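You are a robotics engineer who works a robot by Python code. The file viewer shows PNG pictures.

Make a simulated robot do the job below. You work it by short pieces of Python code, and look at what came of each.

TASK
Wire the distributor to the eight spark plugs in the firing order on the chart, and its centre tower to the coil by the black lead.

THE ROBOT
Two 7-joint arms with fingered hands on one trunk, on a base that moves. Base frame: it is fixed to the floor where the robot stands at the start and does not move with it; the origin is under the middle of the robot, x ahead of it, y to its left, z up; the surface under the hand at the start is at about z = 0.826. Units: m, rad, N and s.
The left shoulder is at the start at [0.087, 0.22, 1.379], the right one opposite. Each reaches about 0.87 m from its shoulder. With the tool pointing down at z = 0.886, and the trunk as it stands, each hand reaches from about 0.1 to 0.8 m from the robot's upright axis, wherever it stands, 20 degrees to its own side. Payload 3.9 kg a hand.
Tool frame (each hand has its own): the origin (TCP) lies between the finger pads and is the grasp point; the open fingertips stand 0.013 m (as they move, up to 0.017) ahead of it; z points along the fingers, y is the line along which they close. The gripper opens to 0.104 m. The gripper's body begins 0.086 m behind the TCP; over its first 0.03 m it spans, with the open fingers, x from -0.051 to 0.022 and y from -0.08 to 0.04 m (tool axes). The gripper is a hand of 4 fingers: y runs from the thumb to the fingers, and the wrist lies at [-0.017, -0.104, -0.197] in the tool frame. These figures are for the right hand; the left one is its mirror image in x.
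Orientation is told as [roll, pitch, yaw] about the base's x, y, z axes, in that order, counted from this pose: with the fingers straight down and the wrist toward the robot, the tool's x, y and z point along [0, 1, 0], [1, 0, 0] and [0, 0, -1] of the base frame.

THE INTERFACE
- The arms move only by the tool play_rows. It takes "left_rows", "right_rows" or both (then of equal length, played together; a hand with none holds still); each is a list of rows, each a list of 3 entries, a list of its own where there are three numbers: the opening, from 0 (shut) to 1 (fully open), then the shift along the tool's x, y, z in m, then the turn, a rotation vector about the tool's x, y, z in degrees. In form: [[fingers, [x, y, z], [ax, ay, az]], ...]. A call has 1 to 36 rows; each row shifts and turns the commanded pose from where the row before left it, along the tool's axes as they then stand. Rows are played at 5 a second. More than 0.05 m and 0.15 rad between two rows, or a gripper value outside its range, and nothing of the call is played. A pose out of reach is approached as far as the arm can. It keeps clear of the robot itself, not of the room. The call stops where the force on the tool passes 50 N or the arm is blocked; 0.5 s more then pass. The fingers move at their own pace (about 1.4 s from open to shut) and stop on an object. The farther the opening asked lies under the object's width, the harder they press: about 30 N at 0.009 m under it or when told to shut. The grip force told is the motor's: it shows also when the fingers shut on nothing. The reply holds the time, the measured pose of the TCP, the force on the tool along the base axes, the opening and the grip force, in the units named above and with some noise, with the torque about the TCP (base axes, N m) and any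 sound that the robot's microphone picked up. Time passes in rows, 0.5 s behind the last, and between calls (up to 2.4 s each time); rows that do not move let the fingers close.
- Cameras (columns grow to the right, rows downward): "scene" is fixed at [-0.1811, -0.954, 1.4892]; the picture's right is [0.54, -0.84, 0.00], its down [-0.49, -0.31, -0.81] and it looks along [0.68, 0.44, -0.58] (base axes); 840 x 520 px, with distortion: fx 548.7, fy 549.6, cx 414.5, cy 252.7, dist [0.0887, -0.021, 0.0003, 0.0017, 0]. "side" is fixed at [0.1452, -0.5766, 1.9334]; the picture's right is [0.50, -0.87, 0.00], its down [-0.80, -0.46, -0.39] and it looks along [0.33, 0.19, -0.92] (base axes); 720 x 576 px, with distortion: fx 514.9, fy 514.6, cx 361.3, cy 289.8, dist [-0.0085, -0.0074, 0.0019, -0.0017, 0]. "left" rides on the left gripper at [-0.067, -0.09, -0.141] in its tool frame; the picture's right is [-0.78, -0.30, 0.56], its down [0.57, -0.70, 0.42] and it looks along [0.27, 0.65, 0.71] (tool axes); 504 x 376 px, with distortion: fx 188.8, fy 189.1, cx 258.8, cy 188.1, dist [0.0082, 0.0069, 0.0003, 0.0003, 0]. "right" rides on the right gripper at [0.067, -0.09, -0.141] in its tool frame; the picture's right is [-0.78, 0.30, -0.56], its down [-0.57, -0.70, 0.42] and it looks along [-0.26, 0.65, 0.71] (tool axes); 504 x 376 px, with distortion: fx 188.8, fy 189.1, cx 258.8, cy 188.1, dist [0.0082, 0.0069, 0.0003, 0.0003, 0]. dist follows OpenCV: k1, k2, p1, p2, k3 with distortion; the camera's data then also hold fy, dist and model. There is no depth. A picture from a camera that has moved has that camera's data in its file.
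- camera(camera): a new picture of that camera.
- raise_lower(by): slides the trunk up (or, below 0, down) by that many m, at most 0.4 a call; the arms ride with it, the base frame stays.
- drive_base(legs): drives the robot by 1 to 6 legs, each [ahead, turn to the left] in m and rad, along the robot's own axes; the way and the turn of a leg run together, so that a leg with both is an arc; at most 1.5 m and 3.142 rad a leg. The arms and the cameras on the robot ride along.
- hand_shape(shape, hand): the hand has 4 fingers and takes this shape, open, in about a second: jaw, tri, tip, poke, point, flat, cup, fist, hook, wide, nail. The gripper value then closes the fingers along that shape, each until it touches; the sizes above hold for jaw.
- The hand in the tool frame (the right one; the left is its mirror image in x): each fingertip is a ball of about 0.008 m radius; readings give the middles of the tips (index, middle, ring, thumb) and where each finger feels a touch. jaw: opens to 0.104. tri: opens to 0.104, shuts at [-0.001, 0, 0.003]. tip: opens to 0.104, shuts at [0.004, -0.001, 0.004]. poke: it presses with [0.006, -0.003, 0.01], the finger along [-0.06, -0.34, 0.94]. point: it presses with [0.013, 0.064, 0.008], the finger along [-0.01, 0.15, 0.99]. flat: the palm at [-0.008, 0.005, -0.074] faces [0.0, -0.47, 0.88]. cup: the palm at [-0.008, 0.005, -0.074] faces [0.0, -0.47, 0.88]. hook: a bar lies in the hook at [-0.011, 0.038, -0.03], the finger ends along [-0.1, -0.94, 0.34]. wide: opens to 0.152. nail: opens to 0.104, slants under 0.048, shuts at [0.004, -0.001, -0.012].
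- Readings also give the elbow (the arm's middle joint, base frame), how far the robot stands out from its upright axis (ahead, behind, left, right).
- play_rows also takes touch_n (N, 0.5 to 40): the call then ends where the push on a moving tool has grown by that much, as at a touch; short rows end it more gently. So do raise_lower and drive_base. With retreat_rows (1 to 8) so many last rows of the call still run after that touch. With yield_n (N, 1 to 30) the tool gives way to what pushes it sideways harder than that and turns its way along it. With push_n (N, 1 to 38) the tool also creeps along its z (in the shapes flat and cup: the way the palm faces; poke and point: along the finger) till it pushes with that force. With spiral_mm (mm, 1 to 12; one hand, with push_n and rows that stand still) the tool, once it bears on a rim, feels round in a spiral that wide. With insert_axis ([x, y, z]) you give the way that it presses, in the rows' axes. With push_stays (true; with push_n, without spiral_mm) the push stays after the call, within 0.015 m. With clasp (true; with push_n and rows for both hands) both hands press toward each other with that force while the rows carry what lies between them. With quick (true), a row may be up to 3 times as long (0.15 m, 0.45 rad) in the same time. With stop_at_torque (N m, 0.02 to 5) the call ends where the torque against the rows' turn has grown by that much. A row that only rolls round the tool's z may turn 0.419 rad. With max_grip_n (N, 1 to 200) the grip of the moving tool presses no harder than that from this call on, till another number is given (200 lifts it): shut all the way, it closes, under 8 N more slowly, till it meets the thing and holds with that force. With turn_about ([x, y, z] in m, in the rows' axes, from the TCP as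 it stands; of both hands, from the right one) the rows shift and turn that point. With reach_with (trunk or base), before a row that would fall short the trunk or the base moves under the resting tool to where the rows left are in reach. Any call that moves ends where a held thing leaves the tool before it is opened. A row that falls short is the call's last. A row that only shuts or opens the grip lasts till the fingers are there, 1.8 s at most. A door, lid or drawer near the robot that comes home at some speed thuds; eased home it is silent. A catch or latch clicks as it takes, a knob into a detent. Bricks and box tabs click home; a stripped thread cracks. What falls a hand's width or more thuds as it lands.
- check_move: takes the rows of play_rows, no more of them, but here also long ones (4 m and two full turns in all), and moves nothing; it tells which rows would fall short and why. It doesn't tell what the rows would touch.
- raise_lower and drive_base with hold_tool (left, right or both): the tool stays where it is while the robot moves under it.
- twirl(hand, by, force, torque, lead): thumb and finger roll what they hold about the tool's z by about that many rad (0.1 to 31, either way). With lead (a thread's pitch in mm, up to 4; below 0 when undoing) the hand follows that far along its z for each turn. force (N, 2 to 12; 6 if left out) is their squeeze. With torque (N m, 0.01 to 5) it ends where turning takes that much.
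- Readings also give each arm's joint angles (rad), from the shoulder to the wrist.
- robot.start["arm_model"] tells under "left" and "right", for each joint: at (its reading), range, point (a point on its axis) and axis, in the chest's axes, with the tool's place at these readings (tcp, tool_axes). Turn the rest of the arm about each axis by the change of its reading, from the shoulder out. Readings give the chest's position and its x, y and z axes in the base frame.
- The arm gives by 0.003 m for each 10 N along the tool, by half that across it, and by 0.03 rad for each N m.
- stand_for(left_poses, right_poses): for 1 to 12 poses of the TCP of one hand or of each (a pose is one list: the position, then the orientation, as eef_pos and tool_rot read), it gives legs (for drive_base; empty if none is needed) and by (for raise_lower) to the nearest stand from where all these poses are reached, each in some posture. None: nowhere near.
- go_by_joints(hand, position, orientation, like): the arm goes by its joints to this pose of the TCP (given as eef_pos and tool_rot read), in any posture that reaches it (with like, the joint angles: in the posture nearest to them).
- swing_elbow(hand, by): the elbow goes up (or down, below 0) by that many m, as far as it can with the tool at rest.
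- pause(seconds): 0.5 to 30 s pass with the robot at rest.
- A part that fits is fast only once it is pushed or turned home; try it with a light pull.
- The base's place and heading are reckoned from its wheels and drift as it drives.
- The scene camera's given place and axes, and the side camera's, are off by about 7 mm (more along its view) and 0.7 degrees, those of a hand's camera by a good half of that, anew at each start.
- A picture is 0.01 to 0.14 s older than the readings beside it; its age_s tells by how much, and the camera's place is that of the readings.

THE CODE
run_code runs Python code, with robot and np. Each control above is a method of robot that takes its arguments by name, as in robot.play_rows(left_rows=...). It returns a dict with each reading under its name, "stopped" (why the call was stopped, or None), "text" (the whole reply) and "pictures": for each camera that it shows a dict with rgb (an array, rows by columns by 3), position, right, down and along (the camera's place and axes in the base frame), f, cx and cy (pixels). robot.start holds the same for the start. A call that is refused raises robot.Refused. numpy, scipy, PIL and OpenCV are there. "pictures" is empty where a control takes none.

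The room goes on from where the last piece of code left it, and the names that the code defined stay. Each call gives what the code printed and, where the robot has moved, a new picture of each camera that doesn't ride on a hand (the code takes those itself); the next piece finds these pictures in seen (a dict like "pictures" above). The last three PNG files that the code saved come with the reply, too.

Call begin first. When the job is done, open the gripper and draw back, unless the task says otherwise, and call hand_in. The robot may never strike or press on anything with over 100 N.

Request:
begin()

```text
The code runs in /workdir/runs/start0.
t: 0.0
left_eef_pos: [0.5594, 0.048, 1.1877]
left_tool_rot: [0.0, 0.001, 0.001]
left_force: [0.4, -0.4, -0.1]
left_ft_torque: [-0.02, -0.02, 0.0]
left_grip_width: 0.1036
left_finger_force: 0.0
left_shape: jaw
left_fingertips: [[-0.0114, 0.0595, 0.0034], [0.0107, 0.0602, 0.0037], [0.0339, 0.0602, 0.0003], [0.0003, -0.0592, 0.0004]]
left_joint angles: [0.983, 0.806, -0.956, 2.115, 0.674, -1.621, 1.306]
left_elbow: [0.3145, 0.3729, 1.2889]
right_eef_pos: [0.3815, -0.406, 1.1258]
right_tool_rot: [0.004, 0.0, -0.002]
right_force: [0.5, 0.3, -0.2]
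right_ft_torque: [0.01, -0.04, 0.0]
right_grip_width: 0.1034
right_finger_force: 0.1
right_shape: jaw
right_fingertips: [[0.012, 0.0597, 0.0026], [-0.0103, 0.0594, 0.0044], [-0.0352, 0.0596, -0.0004], [-0.0001, -0.0604, 0.0007]]
right_joint angles: [-0.452, 0.621, 0.463, 2.51, 0.798, -1.468, 0.164]
right_elbow: [-0.0326, -0.3963, 1.16]
trunk travel left (down, up): [-0.823, 0.117]
robot x, y, heading: [-0.0003, 0.0039, 0.003]
stands out: [0.636, 0.235, 0.443, 0.473]
chest position: [0.0006, 0.0005, 1.3706]
chest axes: [[1.0, 0.0, -0.0001], [0.0, 1.0, 0.0001], [0.0001, -0.0001, 1.0]]
at 0 s; pictures: scene, side
```

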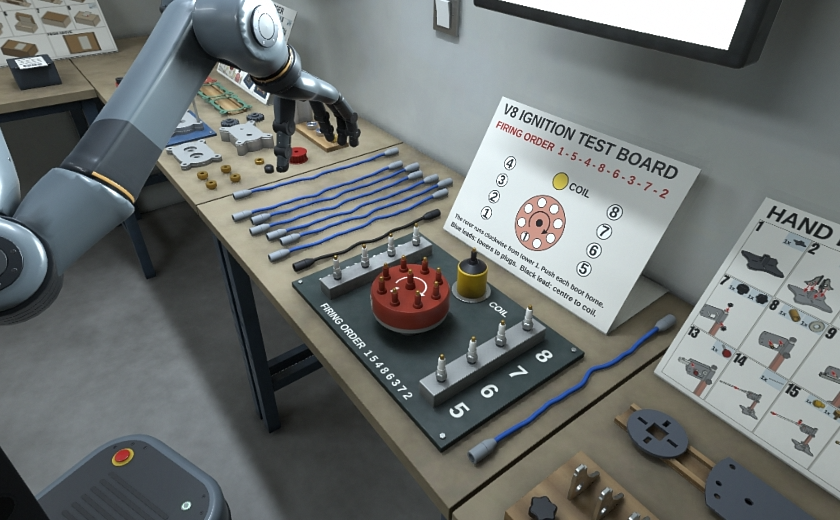

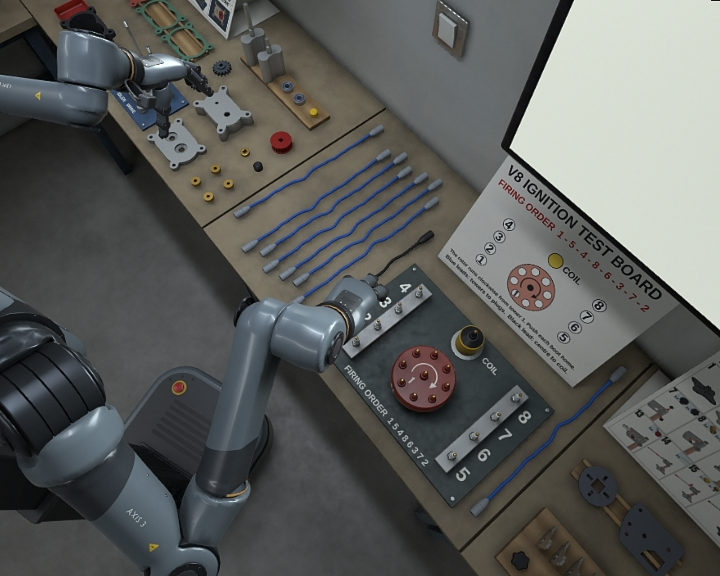

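```python
import numpy as np, cv2, os, json
from PIL import Image
print(robot.start.keys())
for k,v in robot.start.items():
    if k not in('pictures','text'): print(k, v)
for k,v in robot.start['pictures'].items():
    print(k,{a:(b if a!='rgb' else b.shape) for a,b in v.items()})
def save(img,name,crop=None,s=1):
    if crop is not None:
        x0,y0,x1,y1=crop; img=img[y0:y1,x0:x1]
    if s!=1: img=cv2.resize(img,None,fx=s,fy=s,interpolation=cv2.INTER_CUBIC)
    Image.fromarray(img).save(name)
P=robot.start['pictures']
save(P['scene']['rgb'],'a.png',(280,90,710,470),3)
save(P['side']['rgb'],'b.png',(220,110,680,530),3)
r=robot.camera(camera='right'); print(r['text']); print({a:(b if a!='rgb' else b.shape) for a,b in r['pictures']['right'].items()})
l=robot.camera(camera='left')
save(np.hstack([l['pictures']['left']['rgb'],r['pictures']['right']['rgb']]),'c.png',s=2)
```

```text
dict_keys(['stopped', 'text', 't', 'left_eef_pos', 'left_tool_rot', 'left_force', 'left_ft_torque', 'left_grip_width', 'left_finger_force', 'left_shape', 'left_fingertips', 'left_joint angles', 'left_elbow', 'right_eef_pos', 'right_tool_rot', 'right_force', 'right_ft_torque', 'right_grip_width', 'right_finger_force', 'right_shape', 'right_fingertips', 'right_joint angles', 'right_elbow', 'trunk travel left (down, up)', 'robot x, y, heading', 'stands out', 'chest position', 'chest axes', 'pictures', 'arm_model'])
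stopped None
t 0.0
left_eef_pos [0.5594, 0.048, 1.1877]
left_tool_rot [0.0, 0.001, 0.001]
left_force [0.4, -0.4, -0.1]
left_ft_torque [-0.02, -0.02, 0.0]
left_grip_width 0.1036
left_finger_force 0.0
left_shape jaw
left_fingertips [[-0.0114, 0.0595, 0.0034], [0.0107, 0.0602, 0.0037], [0.0339, 0.0602, 0.0003], [0.0003, -0.0592, 0.0004]]
left_joint angles [0.983, 0.806, -0.956, 2.115, 0.674, -1.621, 1.306]
left_elbow [0.3145, 0.3729, 1.2889]
right_eef_pos [0.3815, -0.406, 1.1258]
right_tool_rot [0.004, 0.0, -0.002]
right_force [0.5, 0.3, -0.2]
right_ft_torque [0.01, -0.04, 0.0]
right_grip_width 0.1034
right_finger_force 0.1
right_shape jaw
right_fingertips [[0.012, 0.0597, 0.0026], [-0.0103, 0.0594, 0.0044], [-0.0352, 0.0596, -0.0004], [-0.0001, -0.0604, 0.0007]]
right_joint angles [-0.452, 0.621, 0.463, 2.51, 0.798, -1.468, 0.164]
right_elbow [-0.0326, -0.3963, 1.16]
trunk travel left (down, up) [-0.823, 0.117]
robot x, y, heading [-0.0003, 0.0039, 0.003]
stands out [0.636, 0.235, 0.443, 0.473]
chest position [0.0006, 0.0005, 1.3706]
chest axes [[1.0, 0.0, -0.0001], [0.0, 1.0, 0.0001], [0.0001, -0.0001, 1.0]]
arm_model {'left': {'at': [0.98245, 0.80599, -0.95574, 2.11464, 0.67387, -1.62124, 1.30533], 'range': [[-1.15192, 2.96706], [-0.40143, 2.56563], [-2.56563, 2.56563], [0.03491, 2.51327], [-2.86234, 2.86234], [-2.00713, 2.00713], [-3.00197, 3.00197]], 'point': [[0.0698, 0.1536, 0.0001], [0.0869, 0.2205, 0.0088], [0.15, 0.2731, -0.019], [0.3167, 0.3732, -0.0828], [0.3648, 0.2718, -0.0687], [0.4538, 0.0647, 0.0129], [0.4868, 0.0647, -0.031]], 'axis': [[0.0, -0.9554, -0.2954], [0.5549, -0.2458, 0.7948], [-0.7277, -0.6065, 0.3205], [-0.2206, -0.2355, -0.9465], [-0.1792, 0.9637, -0.198], [-0.7706, -0.2626, -0.5806], [-0.6018, 0.0, 0.7987]], 'slides': [False, False, False, False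, False, False, False], 'tcp': [0.5582, 0.0479, -0.1837], 'tool_axes': [[-0.0002, 1.0, -0.0001], [1.0, 0.0002, -0.0001], [-0.0001, -0.0001, -1.0]]}, 'right': {'at': [-0.45152, 0.62134, 0.46269, 2.50996, 0.79727, -1.468, 0.16389], 'range': [[-1.15192, 2.96706], [-0.40143, 2.56563], [-2.56563, 2.56563], [0.03491, 2.51327], [-2.86234, 2.86234], [-2.00713, 2.00713], [-3.00197, 3.00197]], 'point': [[0.0698, -0.1534, 0.0001], [0.0609, -0.2223, 0.0021], [0.0249, -0.2704, -0.0606], [-0.033, -0.3969, -0.2106], [0.0728, -0.4006, -0.1709], [0.2769, -0.4237, -0.0471], [0.31, -0.4236, -0.0911]], 'axis': [[0.0, -0.9553, 0.2956], [-0.8998, 0.129, 0.4167], [-0.4139, -0.554, -0.7223], [-0.2784, -0.6784, 0.6799], [0.8458, 0.1623, 0.5082], [0.1311, -0.9866, 0.0968], [0.6012, 0.0015, -0.7991]], 'slides': [False, False, False, False, False, False, False], 'tcp': [0.3812, -0.4066, -0.2438], 'tool_axes': [[-0.0007, 1.0, 0.0013], [1.0, 0.0007, -0.0008], [-0.0008, 0.0013, -1.0]]}}
scene {'position': array([-0.1811, -0.954 ,  1.4892]), 'right': array([ 0.5415, -0.8407,  0.    ]), 'down': array([-0.488 , -0.3143, -0.8143]), 'along': array([ 0.6846,  0.441 , -0.5804]), 'f': 548.7, 'cx': 414.5, 'cy': 252.7, 'fy': 549.6, 'dist': array([ 0.0887, -0.021 ,  0.0003,  0.0017,  0.    ]), 'model': 'radial', 'age_s': 0.067, 'rgb': (520, 840, 3)}
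right {'position': array([ 0.2908, -0.3394,  1.2666]), 'right': array([ 0.2984, -0.7755,  0.5564]), 'down': array([-0.701 , -0.5736, -0.4237]), 'along': array([ 0.6478, -0.2636, -0.7148]), 'f': 188.8, 'cx': 258.8, 'cy': 188.1, 'fy': 189.1, 'dist': array([0.0082, 0.0069, 0.0003, 0.0003, 0.    ]), 'model': 'radial', 'age_s': 0.083, 'rgb': (376, 504, 3)}
left {'position': array([ 0.4691, -0.0188,  1.3266]), 'right': array([-0.2963, -0.7766, -0.556 ]), 'down': array([-0.703 ,  0.5715, -0.4234]), 'along': array([ 0.6466,  0.2654, -0.7152]), 'f': 188.8, 'cx': 258.8, 'cy': 188.1, 'fy': 189.1, 'dist': array([0.0082, 0.0069, 0.0003, 0.0003, 0.    ]), 'model': 'radial', 'age_s': 0.076, 'rgb': (376, 504, 3)}
side {'position': array([ 0.1452, -0.5766,  1.9334]), 'right': array([ 0.5012, -0.8654,  0.    ]), 'down': array([-0.7982, -0.4622, -0.3863]), 'along': array([ 0.3343,  0.1936, -0.9224]), 'f': 514.9, 'cx': 361.3, 'cy': 289.8, 'fy': 514.6, 'dist': array([-0.0085, -0.0074,  0.0019, -0.0017,  0.    ]), 'model': 'radial', 'age_s': 0.07, 'rgb': (576, 720, 3)}
taken
{'position': array([ 0.2908, -0.3394,  1.2666]), 'right': array([ 0.2984, -0.7755,  0.5564]), 'down': array([-0.701 , -0.5736, -0.4237]), 'along': array([ 0.6478, -0.2636, -0.7148]), 'f': 188.8, 'cx': 258.8, 'cy': 188.1, 'fy': 189.1, 'dist': array([0.0082, 0.0069, 0.0003, 0.0003, 0.    ]), 'model': 'radial', 'age_s': 0.083, 'rgb': (376, 504, 3)}
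at 0 s; pictures: a.png, b.png
```

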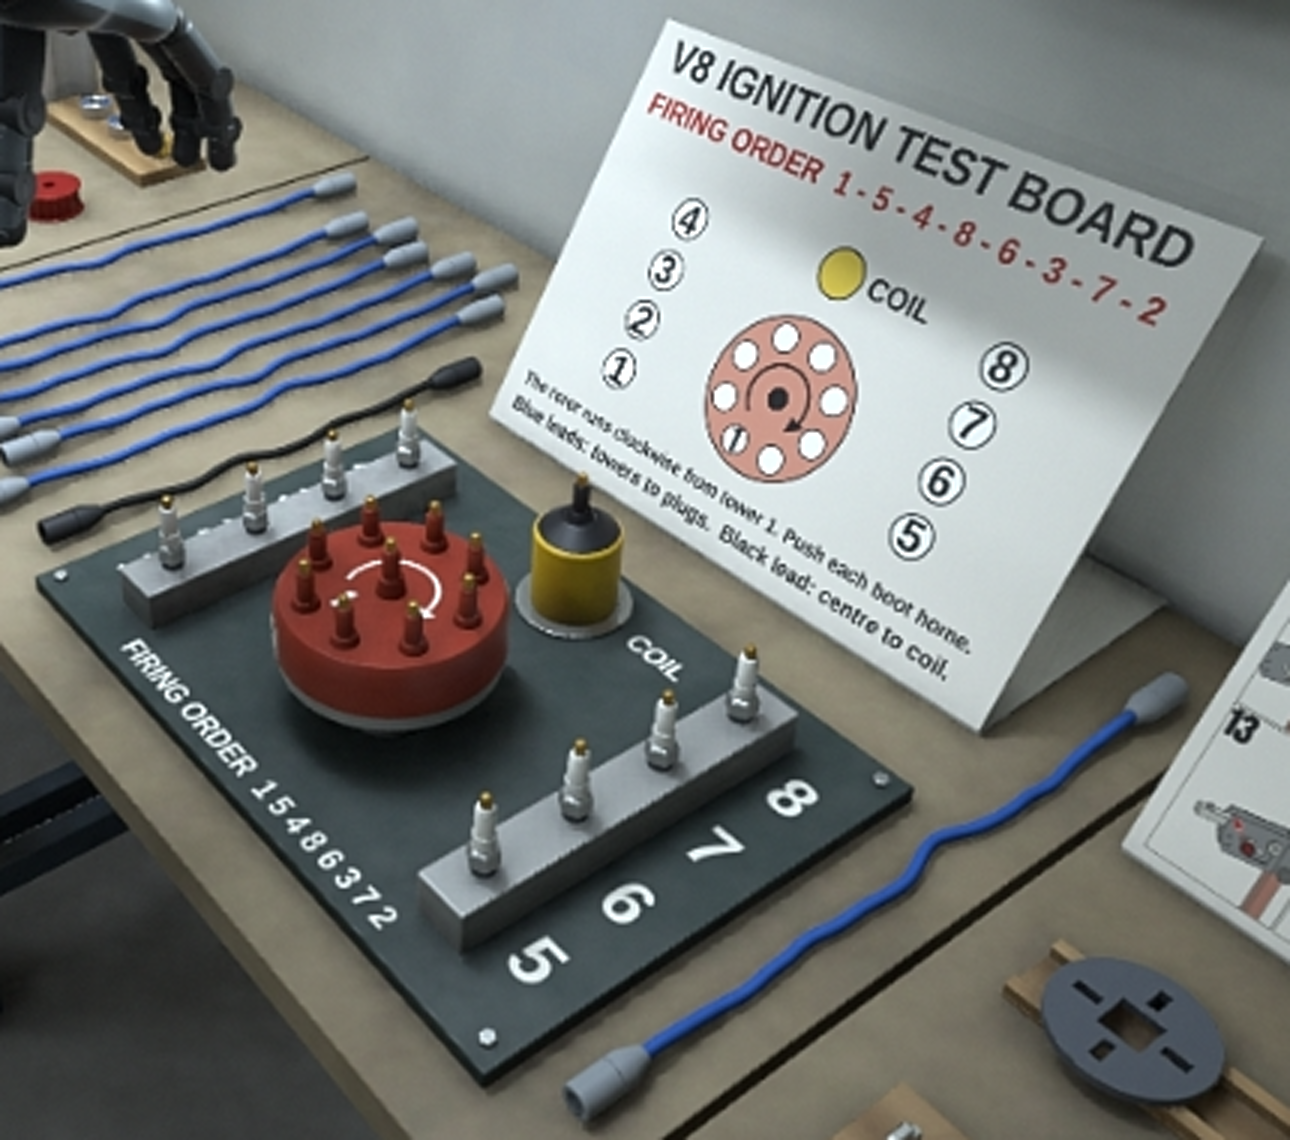

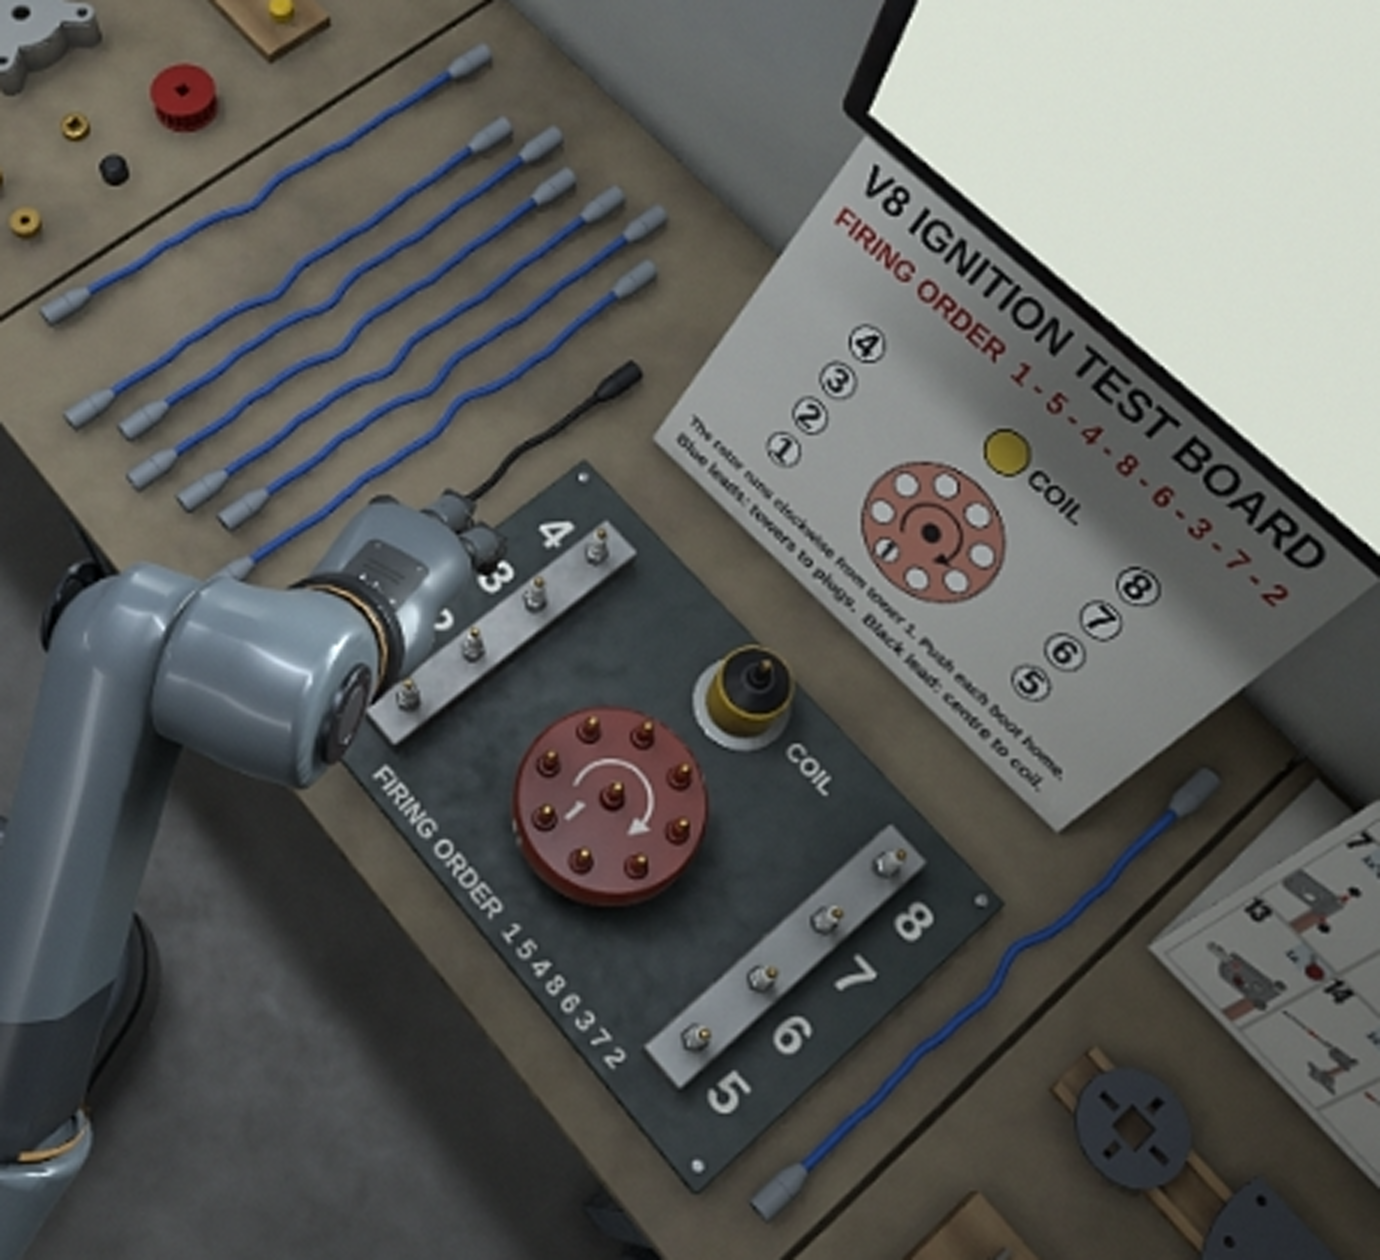

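View /workdir/runs/start0/c.png

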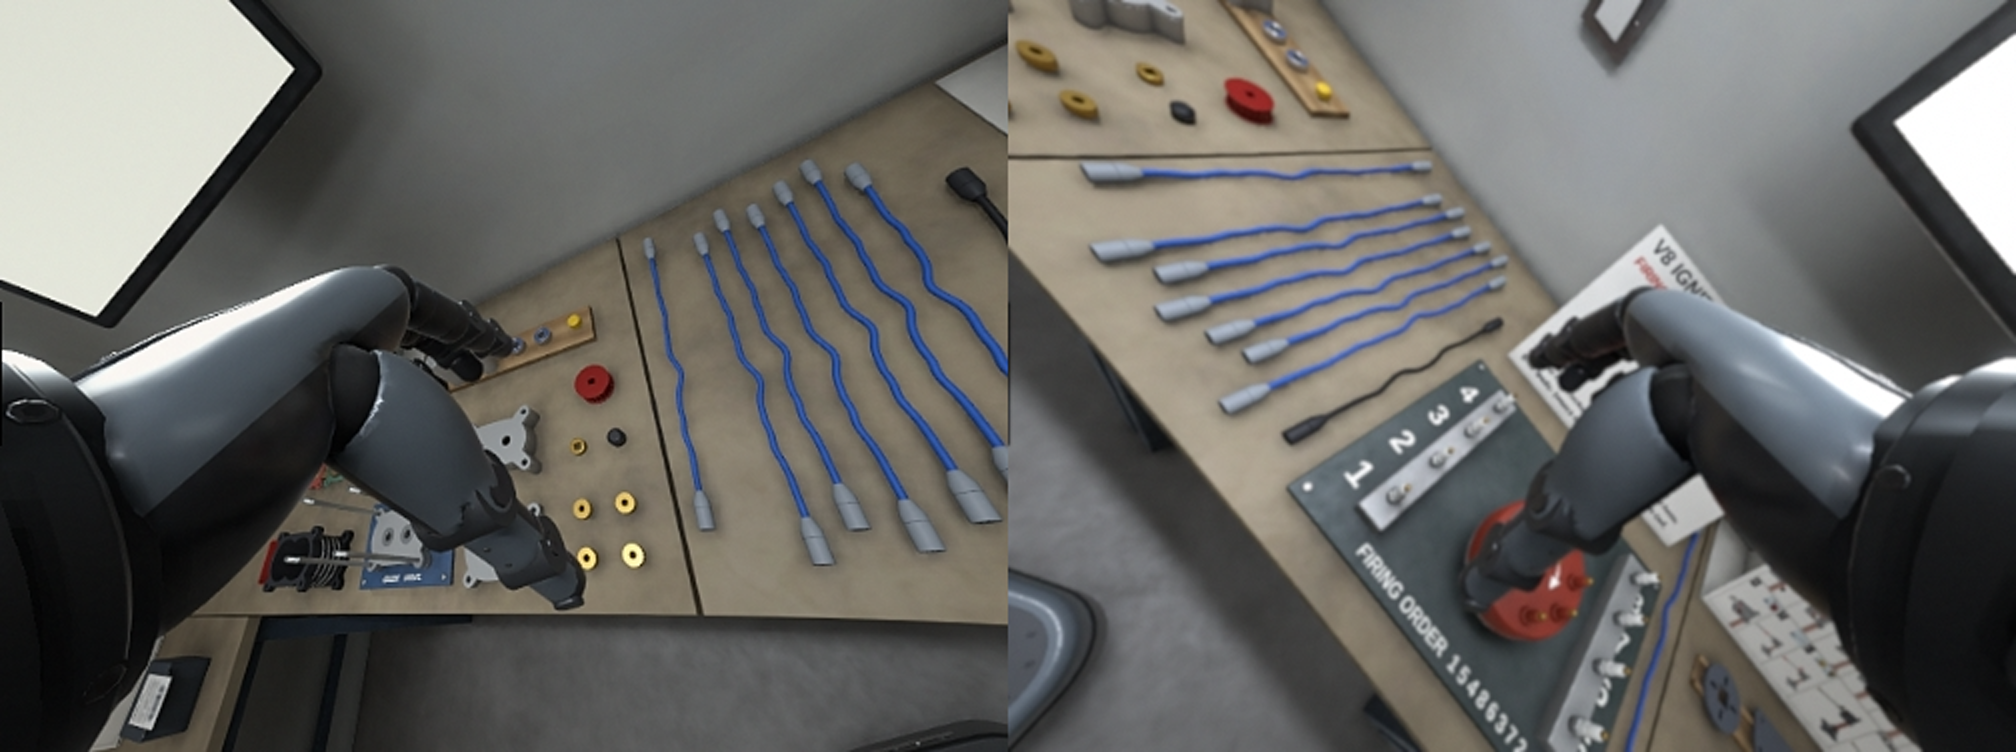

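```python
import time
from scipy.spatial.transform import Rotation as Rot
np.set_printoptions(precision=4,suppress=True,linewidth=160)
def KK(c): return np.array([[c['f'],0,c['cx']],[0,c['fy'],c['cy']],[0,0,1.]])
def RC(c):
    R=np.array([c['right'],c['down'],c['along']],float); u,s,vt=np.linalg.svd(R); return u@vt
def ray(c,uv):
    p=cv2.undistortPoints(np.array([[uv]],float),KK(c),np.array(c['dist'],float)).ravel()
    d=RC(c).T@np.array([p[0],p[1],1]); return np.array(c['position'],float),d/np.linalg.norm(d)
def proj(c,X):
    X=np.atleast_2d(np.array(X,float)); Xc=(X-c['position'])@RC(c).T
    return cv2.projectPoints(Xc,np.zeros(3),np.zeros(3),KK(c),np.array(c['dist'],float))[0].reshape(-1,2)
def onz(c,uv,z):
    o,d=ray(c,uv); return o+d*(z-o[2])/d[2]
def tri(obs):
    A=np.zeros((3,3));b=np.zeros(3);rs=[]
    for c,uv in obs:
        o,d=ray(c,uv);M=np.eye(3)-np.outer(d,d);A+=M;b+=M@o;rs.append((o,M))
    X=np.linalg.solve(A,b); return X,[round(float(np.linalg.norm(M@(X-o))),4) for o,M in rs]
sc,sd=P['scene'],P['side']
A=lambda x,y:(280+(x+.5)/3-.5,90+(y+.5)/3-.5)
B=lambda x,y:(220+(x+.5)/3-.5,110+(y+.5)/3-.5)
pairs={'p1':((167,501),(412,689)),'p2':((252,468),(477,636)),'p3':((331,435),(539,584)),'p4':((407,405),(602,534)),
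'p5':((486,798),(706,1035)),'p6':((581,744),(773,973)),'p7':((668,695),(838,913)),'p8':((751,650),(902,855)),
'coil':((583,478),(767,665)),'c':((391,543),(619,789)),'t1':((305,566),(548,811)),'t2':((317,524),(551,756)),'t3':((370,500),(594,722)),'t4':((435,506),(649,726)),
't5':((476,538),(686,769)),'t6':((470,579),(684,824)),'t7':((414,607),(642,860)),'t8':((343,601),(586,854)),
'bolt_fr':((488,1036),(698,1166)),'bolt_br':((880,778),(981,900)),'blueR_near':((590,1092),(772,1200)),'blueR_far':((1165,695),(1200,785)),'blk_far':((462,374),(622,380))}
for k,(a,b) in pairs.items(): print(k,*tri([(sc,A(*a)),(sd,B(*b))]))
for nm,b in dict(L1n=(55,311),L1f=(478,58),L2n=(80,414),L2f=(498,131),L3n=(134,424),L3f=(548,141),L4n=(142,475),L4f=(561,183),L5n=(191,496),L5f=(610,200),L6n=(232,514),L6f=(653,220),L7f=(643,274),chartL=(655,440),chartR=(1058,830),wall=(495,0),wallR=(1297,760),edge=(0,425),edge2=(640,1210)).items(): print(nm,onz(sd,B(*b),0.834))
```

```text
p1 [ 0.4114 -0.4085  0.9158] [0.0034, 0.0034]
p2 [ 0.4681 -0.4281  0.9139] [0.0031, 0.0031]
p3 [ 0.5245 -0.4473  0.9134] [0.0026, 0.0026]
p4 [ 0.5814 -0.4679  0.9125] [0.0027, 0.0027]
p5 [ 0.3106 -0.6853  0.9099] [0.0014, 0.0014]
p6 [ 0.3668 -0.7063  0.9103] [0.0008, 0.0008]
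p7 [ 0.4227 -0.727   0.9103] [0.0008, 0.0008]
p8 [ 0.4789 -0.7484  0.9098] [0.0006, 0.0006]
coil [ 0.5449 -0.613   0.931 ] [0.0013, 0.0013]
c [ 0.413  -0.5648  0.9476] [0.0019, 0.0019]
t1 [ 0.3791 -0.5315  0.9401] [0.0019, 0.0019]
t2 [ 0.412  -0.516   0.9414] [0.0018, 0.0018]
t3 [ 0.446  -0.5294  0.9426] [0.0023, 0.0023]
t4 [ 0.4624 -0.5624  0.9413] [0.002, 0.002]
t5 [ 0.4489 -0.5969  0.9413] [0.0016, 0.0016]
t6 [ 0.416  -0.6123  0.9411] [0.0012, 0.0012]
t7 [ 0.3817 -0.5991  0.9398] [0.0015, 0.0015]
t8 [ 0.3665 -0.5655  0.9397] [0.0023, 0.0023]
bolt_fr [ 0.2462 -0.7259  0.8333] [0.001, 0.001]
bolt_br [ 0.5017 -0.8218  0.8366] [0.0003, 0.0003]
blueR_near [ 0.2519 -0.7777  0.8256] [0.0021, 0.0021]
blueR_far [ 0.6624 -0.9321  0.8293] [0.0007, 0.0007]
blk_far [ 0.7443 -0.4119  0.8333] [0.0017, 0.0017]
L1n [0.5686 0.0203 0.834 ]
L1f [ 0.9708 -0.1534  0.834 ]
L2n [ 0.5005 -0.0525  0.834 ]
L2f [ 0.9101 -0.2073  0.834 ]
L3n [ 0.5147 -0.0949  0.834 ]
L3f [ 0.9226 -0.25    0.834 ]
L4n [ 0.4806 -0.1256  0.834 ]
L4f [ 0.8895 -0.2804  0.834 ]
L5n [ 0.4847 -0.1689  0.834 ]
L5f [ 0.8951 -0.3247  0.834 ]
L6n [ 0.4878 -0.205   0.834 ]
L6f [ 0.8954 -0.3655  0.834 ]
L7f [ 0.8432 -0.3825  0.834 ]
chartL [ 0.7101 -0.4606  0.834 ]
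chartR [ 0.5768 -0.8519  0.834 ]
wall [ 1.0362 -0.1345  0.834 ]
wallR [ 0.7137 -0.9858  0.834 ]
edge [ 0.4606 -0.003   0.834 ]
edge2 [ 0.2038 -0.7055  0.834 ]
at 0 s; pictures: none, as the robot has not moved
```

```python
R0=np.array([[0,1,0],[1,0,0],[0,0,-1.]])
def rpy2R(r): return Rot.from_euler('xyz',r).as_matrix()@R0
def R2rpy(R): return Rot.from_matrix(R@R0.T).as_euler('xyz')
def rv(ax,deg): ax=np.array(ax,float); return Rot.from_rotvec(ax/np.linalg.norm(ax)*np.radians(deg)).as_matrix()
def unit(v): v=np.array(v,float); return v/np.linalg.norm(v)
S={'last':robot.start,'grip':{'left':1.0,'right':1.0}}
def upd(r):
    if 'left_eef_pos' in r: S['last']=r
    return r
def pose(h,r=None):
    r=r or S['last']; return np.array(r[h+'_eef_pos']),rpy2R(r[h+'_tool_rot'])
def mkrows(p0,Ra,p1,Rb,g,step=0.03,astep=0.12,n=None):
    w=Rot.from_matrix(Ra.T@Rb).as_rotvec()
    n=n or max(1,int(np.ceil(max(np.linalg.norm(p1-p0)/step,np.linalg.norm(w)/astep))))
    rows=[];R=Ra.copy();d=(p1-p0)/n;dR=Rot.from_rotvec(w/n).as_matrix()
    for i in range(n):
        rows.append([float(g),(R.T@d).tolist(),np.degrees(w/n).tolist()]);R=R@dR
    return rows
def brief(h,r=None):
    r=r or S['last']
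    return f"{h} p{r[h+'_eef_pos']} rot{r[h+'_tool_rot']} F{r[h+'_force']} w{r[h+'_grip_width']} gf{r[h+'_finger_force']} stop={r['stopped']}"
def play(h,rows,**kw):
    r=None
    for i in range(0,len(rows),36):
        r=upd(robot.play_rows(**{h+'_rows':rows[i:i+36]},**kw))
        S['grip'][h]=rows[min(len(rows),i+36)-1][0]
        if r['stopped']: print('STOPPED',r['stopped']); break
    return r
def move(h,p=None,R=None,g=None,step=0.03,astep=0.12,**kw):
    p0,Ra=pose(h); p=p0 if p is None else np.array(p,float); R=Ra if R is None else R
    return play(h,mkrows(p0,Ra,p,R,S['grip'][h] if g is None else g,step,astep),**kw)
def grip(h,g,**kw): return play(h,[[float(g),[0,0,0],[0,0,0]]],**kw)
def cam(n): return robot.camera(camera=n)['pictures'][n]
print(robot.camera(camera='left').keys())
p0,Ra=pose('right')
print(robot.check_move(right_rows=mkrows(p0,Ra,np.array([0.17,-0.70,1.17]),rv([0,0,1],-40)@R0,1))['text'])
r=move('right',[0.17,-0.70,1.17],rv([0,0,1],-40)@R0); print(r['text'])
```

```text
dict_keys(['stopped', 'text', 'taken', 'pictures'])
every row is in reach
right fingertips at the last pose, as now bent (base frame): [[0.224, -0.73, 1.169], [0.21, -0.748, 1.168], [0.193, -0.766, 1.172], [0.125, -0.663, 1.171]]
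t: 3.2
left_eef_pos: [0.5596, 0.0482, 1.1875]
left_tool_rot: [0.0, 0.001, 0.001]
left_force: [0.4, 0.0, 0.3]
left_ft_torque: [-0.02, 0.01, -0.04]
left_grip_width: 0.1036
left_finger_force: 0.0
left_shape: jaw
left_fingertips: [[-0.0114, 0.0595, 0.0034], [0.0107, 0.0602, 0.0037], [0.0339, 0.0602, 0.0003], [0.0003, -0.0592, 0.0004]]
left_joint angles: [0.983, 0.806, -0.956, 2.114, 0.674, -1.621, 1.306]
left_elbow: [0.3145, 0.3729, 1.2889]
right_eef_pos: [0.1724, -0.7004, 1.1724]
right_tool_rot: [-0.003, -0.008, -0.694]
right_force: [0.6, -0.5, 0.0]
right_ft_torque: [0.0, -0.04, 0.01]
right_grip_width: 0.1035
right_finger_force: 0.1
right_shape: jaw
right_fingertips: [[0.012, 0.0597, 0.0026], [-0.0103, 0.0594, 0.0044], [-0.0354, 0.0597, 0.0001], [-0.0001, -0.0604, 0.0007]]
right_joint angles: [-0.515, 0.565, 1.248, 2.042, 0.918, -1.59, -0.049]
right_elbow: [-0.0658, -0.3922, 1.1754]
right joints allow a turn about the tool's z of: [1.396, -3.142]
trunk travel left (down, up): [-0.823, 0.117]
robot x, y, heading: [-0.0003, 0.0039, 0.003]
stands out: [0.636, 0.235, 0.443, 0.78]
chest position: [0.0006, 0.0008, 1.3706]
chest axes: [[1.0, 0.0, -0.0002], [0.0, 1.0, -0.0002], [0.0002, 0.0002, 1.0]]
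at 3 s; pictures: scene, side
```

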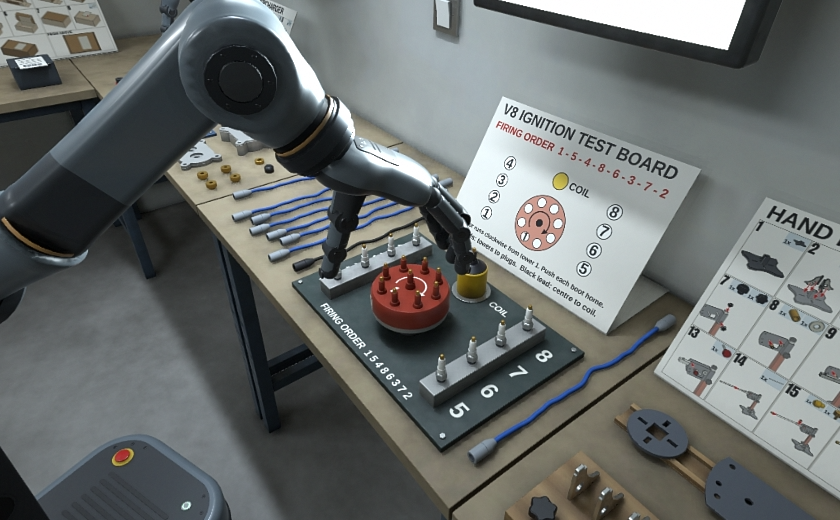

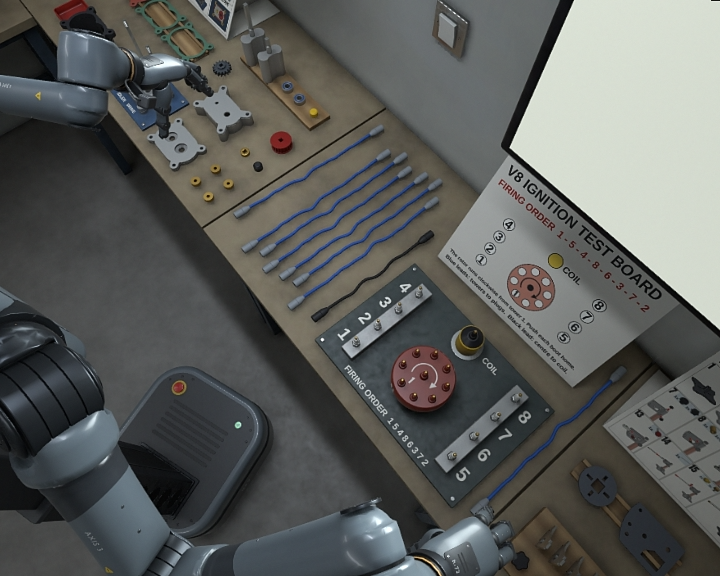

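```python
side0=seen['side']; scene0=P['scene']
tiles=[];t2=[]
for sh in ['jaw','tri','tip']:
    upd(robot.hand_shape(shape=sh,hand='right'))
    r=grip('right',0.17); r=grip('right',0.17)
    print(sh,brief('right'),r['right_fingertips'])
    c=cam('scene'); tiles.append(c['rgb'][110:310,300:500]); t2.append(cam('right')['rgb'])
save(np.hstack(tiles),'a.png',s=2.5)
save(np.hstack(t2),'b.png')
```

```text
jaw right p[0.1715, -0.7004, 1.1718] rot[-0.003, -0.006, -0.695] F[0.3, 0.1, -0.3] w0.018 gf0.0 stop=None [[0.0075, 0.0164, 0.004], [-0.0108, 0.0165, 0.0041], [-0.031, 0.0163, 0.0006], [0.0, -0.0165, 0.0035]]
tri right p[0.1715, -0.7004, 1.1718] rot[-0.003, -0.006, -0.695] F[-0.3, 0.4, -0.4] w0.0187 gf0.0 stop=None [[0.0076, 0.0167, 0.0038], [-0.0104, 0.0175, 0.0037], [-0.0301, -0.008, -0.0537], [0.0002, -0.0181, 0.0031]]
tip right p[0.1715, -0.7004, 1.1718] rot[-0.003, -0.006, -0.695] F[0.6, -0.2, -0.8] w0.0182 gf0.1 stop=None [[0.0086, 0.0153, 0.0044], [-0.011, -0.0037, -0.0452], [-0.0301, -0.008, -0.0537], [0.0007, -0.0177, 0.0028]]
at 14 s; pictures: scene, side, a.png, b.png
```

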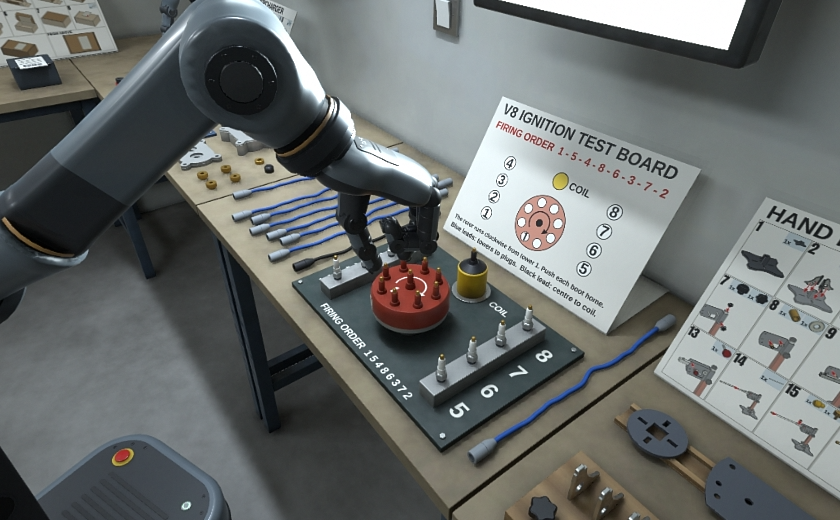

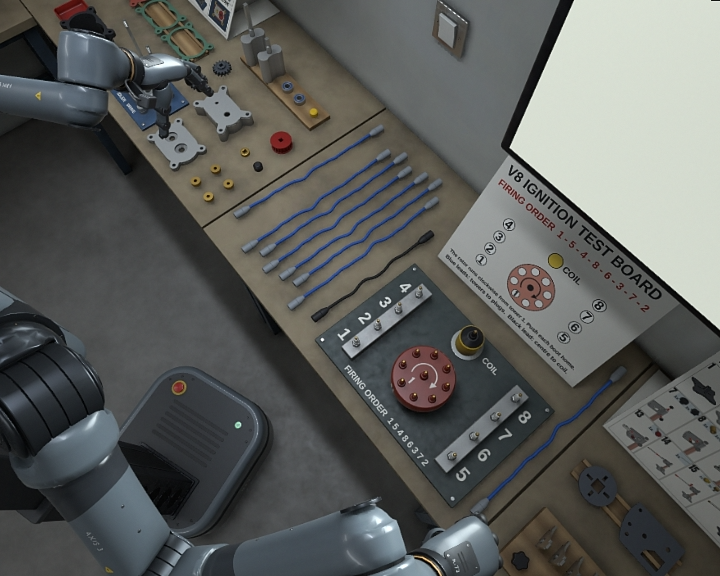

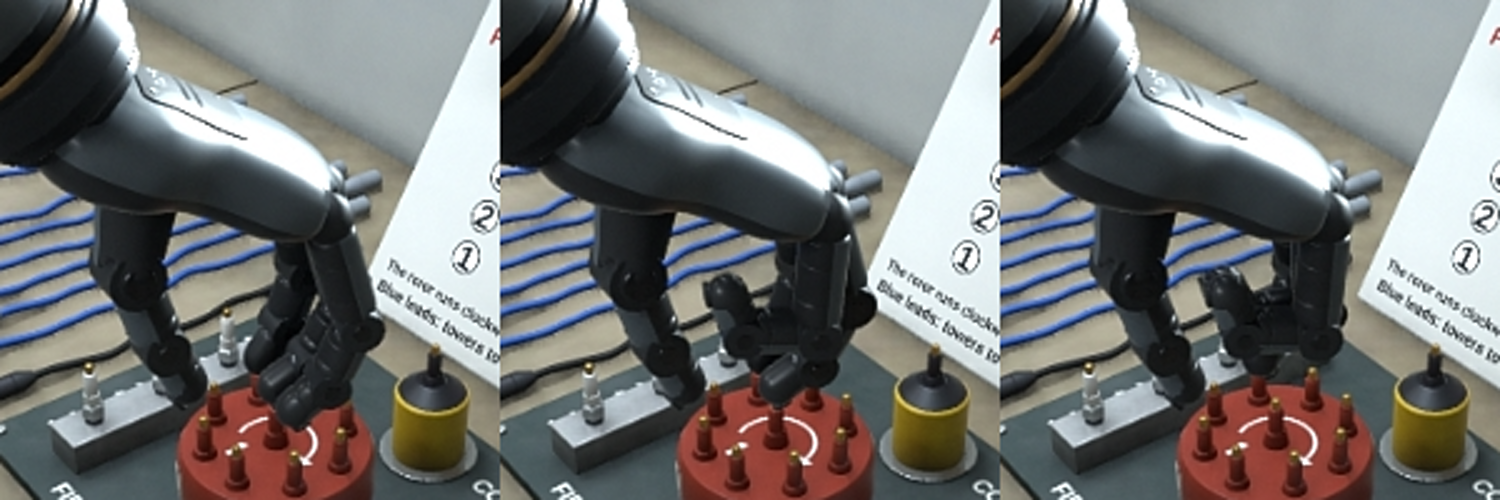

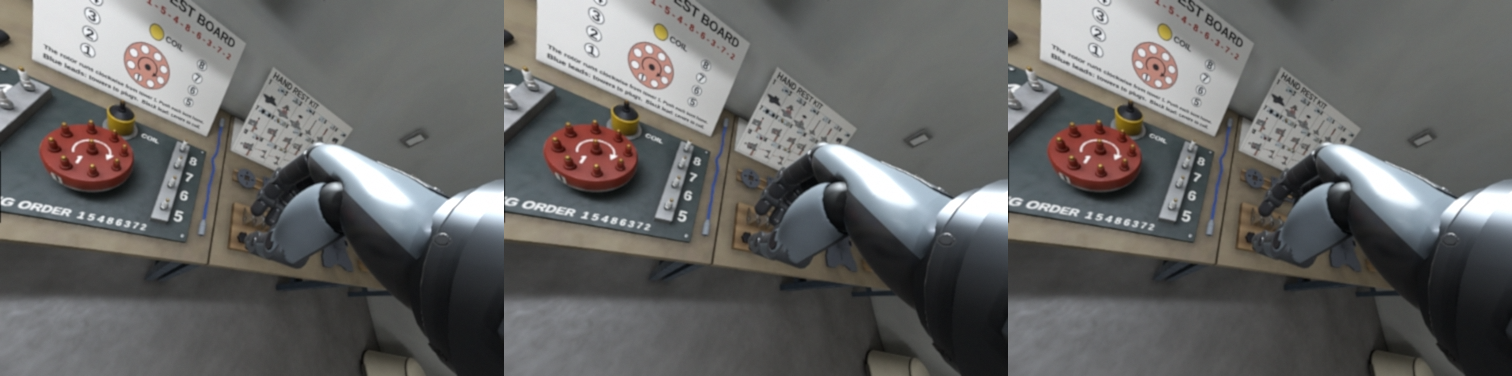

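```python
AM=robot.start['arm_model']
def rod(a,t):
    x,y,z=a;c=np.cos(t);s=np.sin(t);C=1-c
    return np.array([[c+x*x*C,x*y*C-z*s,x*z*C+y*s],[y*x*C+z*s,c+y*y*C,y*z*C-x*s],[z*x*C-y*s,z*y*C+x*s,c+z*z*C]])
MD={}
for h in AM:
    m=AM[h];T=np.array(m['tool_axes']).T;u_,s_,v_=np.linalg.svd(T)
    MD[h]=dict(at=np.array(m['at']),lo=np.array(m['range'])[:,0],hi=np.array(m['range'])[:,1],pt=np.array(m['point']),ax=np.array([unit(a) for a in m['axis']]),tcp=np.array(m['tcp']),R=u_@v_)
def fk(h,q):
    m=MD[h];R=np.eye(3);t=np.zeros(3);pts=np.zeros((7,3));axs=np.zeros((7,3))
    for i in range(7):
        pts[i]=R@m['pt'][i]+t;axs[i]=R@m['ax'][i]
        Ri=rod(axs[i],q[i]-m['at'][i]);t=Ri@(t-pts[i])+pts[i];R=Ri@R
    return R@m['tcp']+t,R@m['R'],pts,axs
def logR(R):
    w=np.array([R[2,1]-R[1,2],R[0,2]-R[2,0],R[1,0]-R[0,1]])/2;s=np.linalg.norm(w);c=(np.trace(R)-1)/2
    if s<1e-6: return w if c>0 else Rot.from_matrix(R).as_rotvec()
    return w/s*np.arctan2(s,c)
def ik(h,p,R,q0,it=60,mar=0.05):
    m=MD[h];q=np.array(q0,float);lo=m['lo']+mar;hi=m['hi']-mar
    for k in range(it):
        P_,R_,pts,axs=fk(h,q);e=np.r_[p-P_,0.25*logR(R@R_.T)]
        if np.linalg.norm(e)<5e-4: break
        J=np.vstack([np.cross(axs,P_-pts).T,0.25*axs.T])
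        for _ in range(3):
            dq=J.T@np.linalg.solve(J@J.T+4e-4*np.eye(6),e)
            bad=((q<=lo)&(dq<0))|((q>=hi)&(dq>0))
            if not bad.any(): break
            J[:,bad]=0
        n=np.abs(dq).max()
        if n>0.4: dq*=0.4/n
        q=np.clip(q+dq,lo,hi)
    return q,np.linalg.norm(e)
r=S['last'];print(fk('right',r['right_joint angles'])[0]+r['chest position'],r['right_eef_pos'])
# board frame
YB=np.radians(-19.8);U=np.array([np.cos(YB),np.sin(YB),0]);V=np.array([-np.sin(YB),np.cos(YB),0]);Z=np.array([0,0,1.]);O=np.array([0.413,-0.5648,0])
toB=lambda X:np.array([(X-O)@U,(X-O)@V,X[2]])
save(side0['rgb'],'a.png',(220,110,460,350),5)
import os;print(os.cpu_count())
```

```text
[ 0.1723 -0.6999  1.1717] [0.1715, -0.7004, 1.1718]
2
at 14 s; pictures: a.png
```

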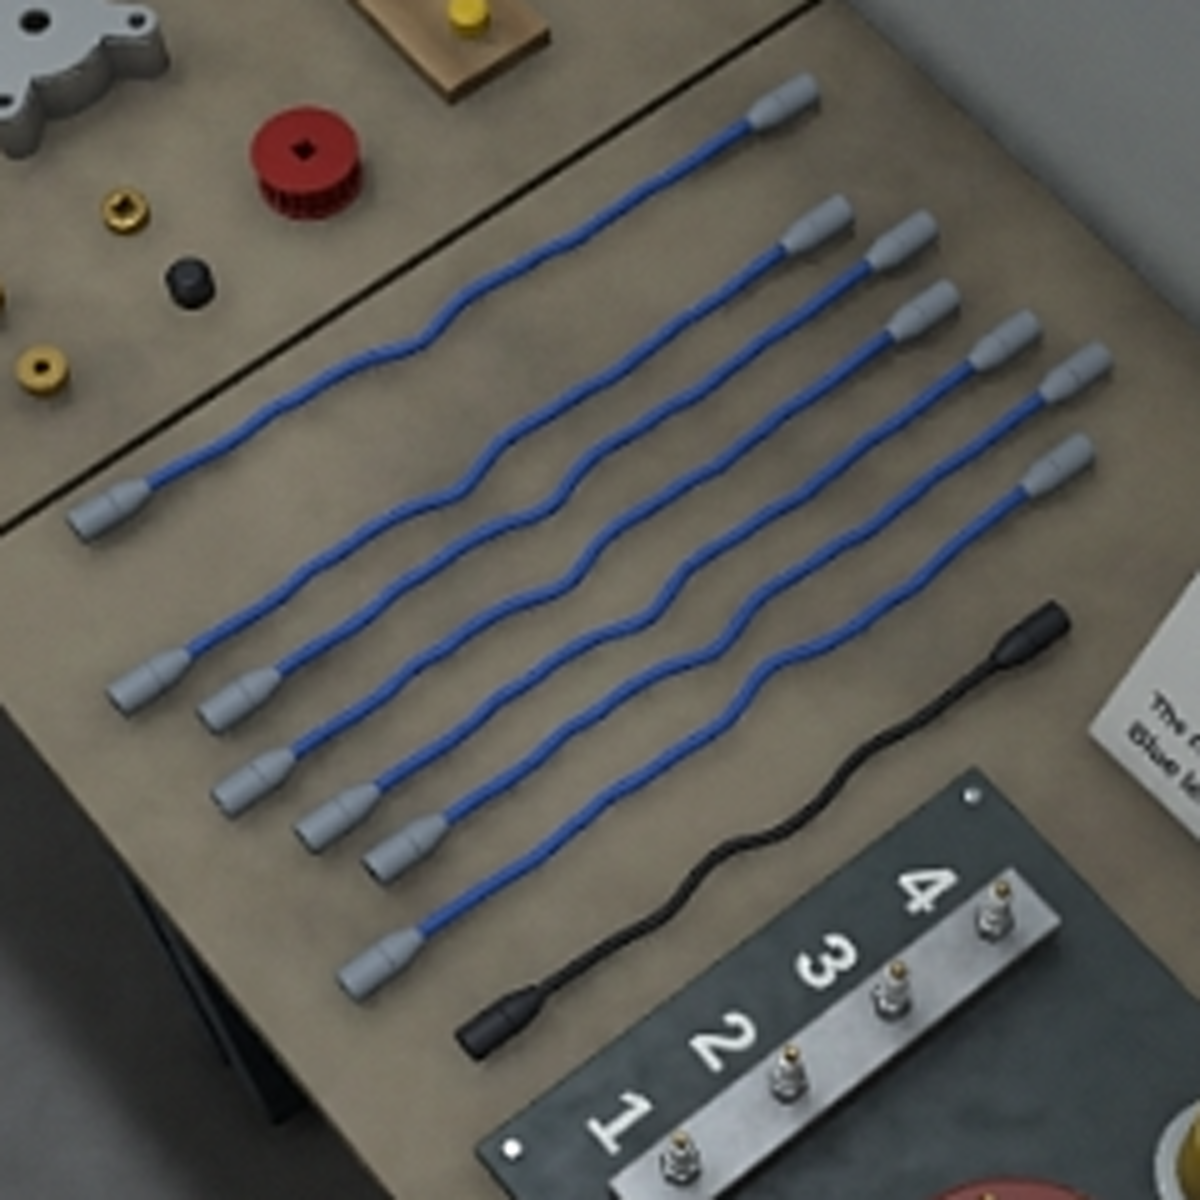

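```python
VIEWS=[]
def view(h,keep=True):
    c=cam(h); c=dict(c); c['hand']=h
    # tool pose that goes with the camera data
    c['tp'],c['tR']=pose(h)
    if keep: VIEWS.append(c)
    return c
def still(h,n=2): return play(h,[[S['grip'][h],[0,0,0],[0,0,0]]]*n)
def chk(h,p,R):
    p0,Ra=pose(h); t=robot.check_move(**{h+'_rows':mkrows(p0,Ra,np.array(p,float),R,S['grip'][h],0.05,0.15)})['text']; return t.split('\n')[0]
def go(h,p,R=None,**kw):
    R=pose(h)[1] if R is None else R
    t=chk(h,p,R)
    if 'every row' not in t: print('NOT MOVED:',t); return None
    return move(h,p,R,**kw)
go('right',[0.36,-0.66,1.05],rv(Z,-20)@R0); still('right'); c1=view('right'); print(brief('right'))
go('right',[0.36,-0.66,1.0],rv(Z,20)@R0); still('right'); c2=view('right'); print(brief('right'))
save(c1['rgb'],'a.png',s=2);save(c2['rgb'],'b.png',s=3)
```

```text
right p[0.3569, -0.6588, 1.0491] rot[0.001, 0.003, -0.349] F[0.4, 0.0, 0.1] w0.0182 gf0.1 stop=None
right p[0.3621, -0.662, 1.0004] rot[0.001, 0.0, 0.347] F[0.0, -0.6, -0.3] w0.0182 gf0.0 stop=None
at 19 s; pictures: scene, side, a.png, b.png
```

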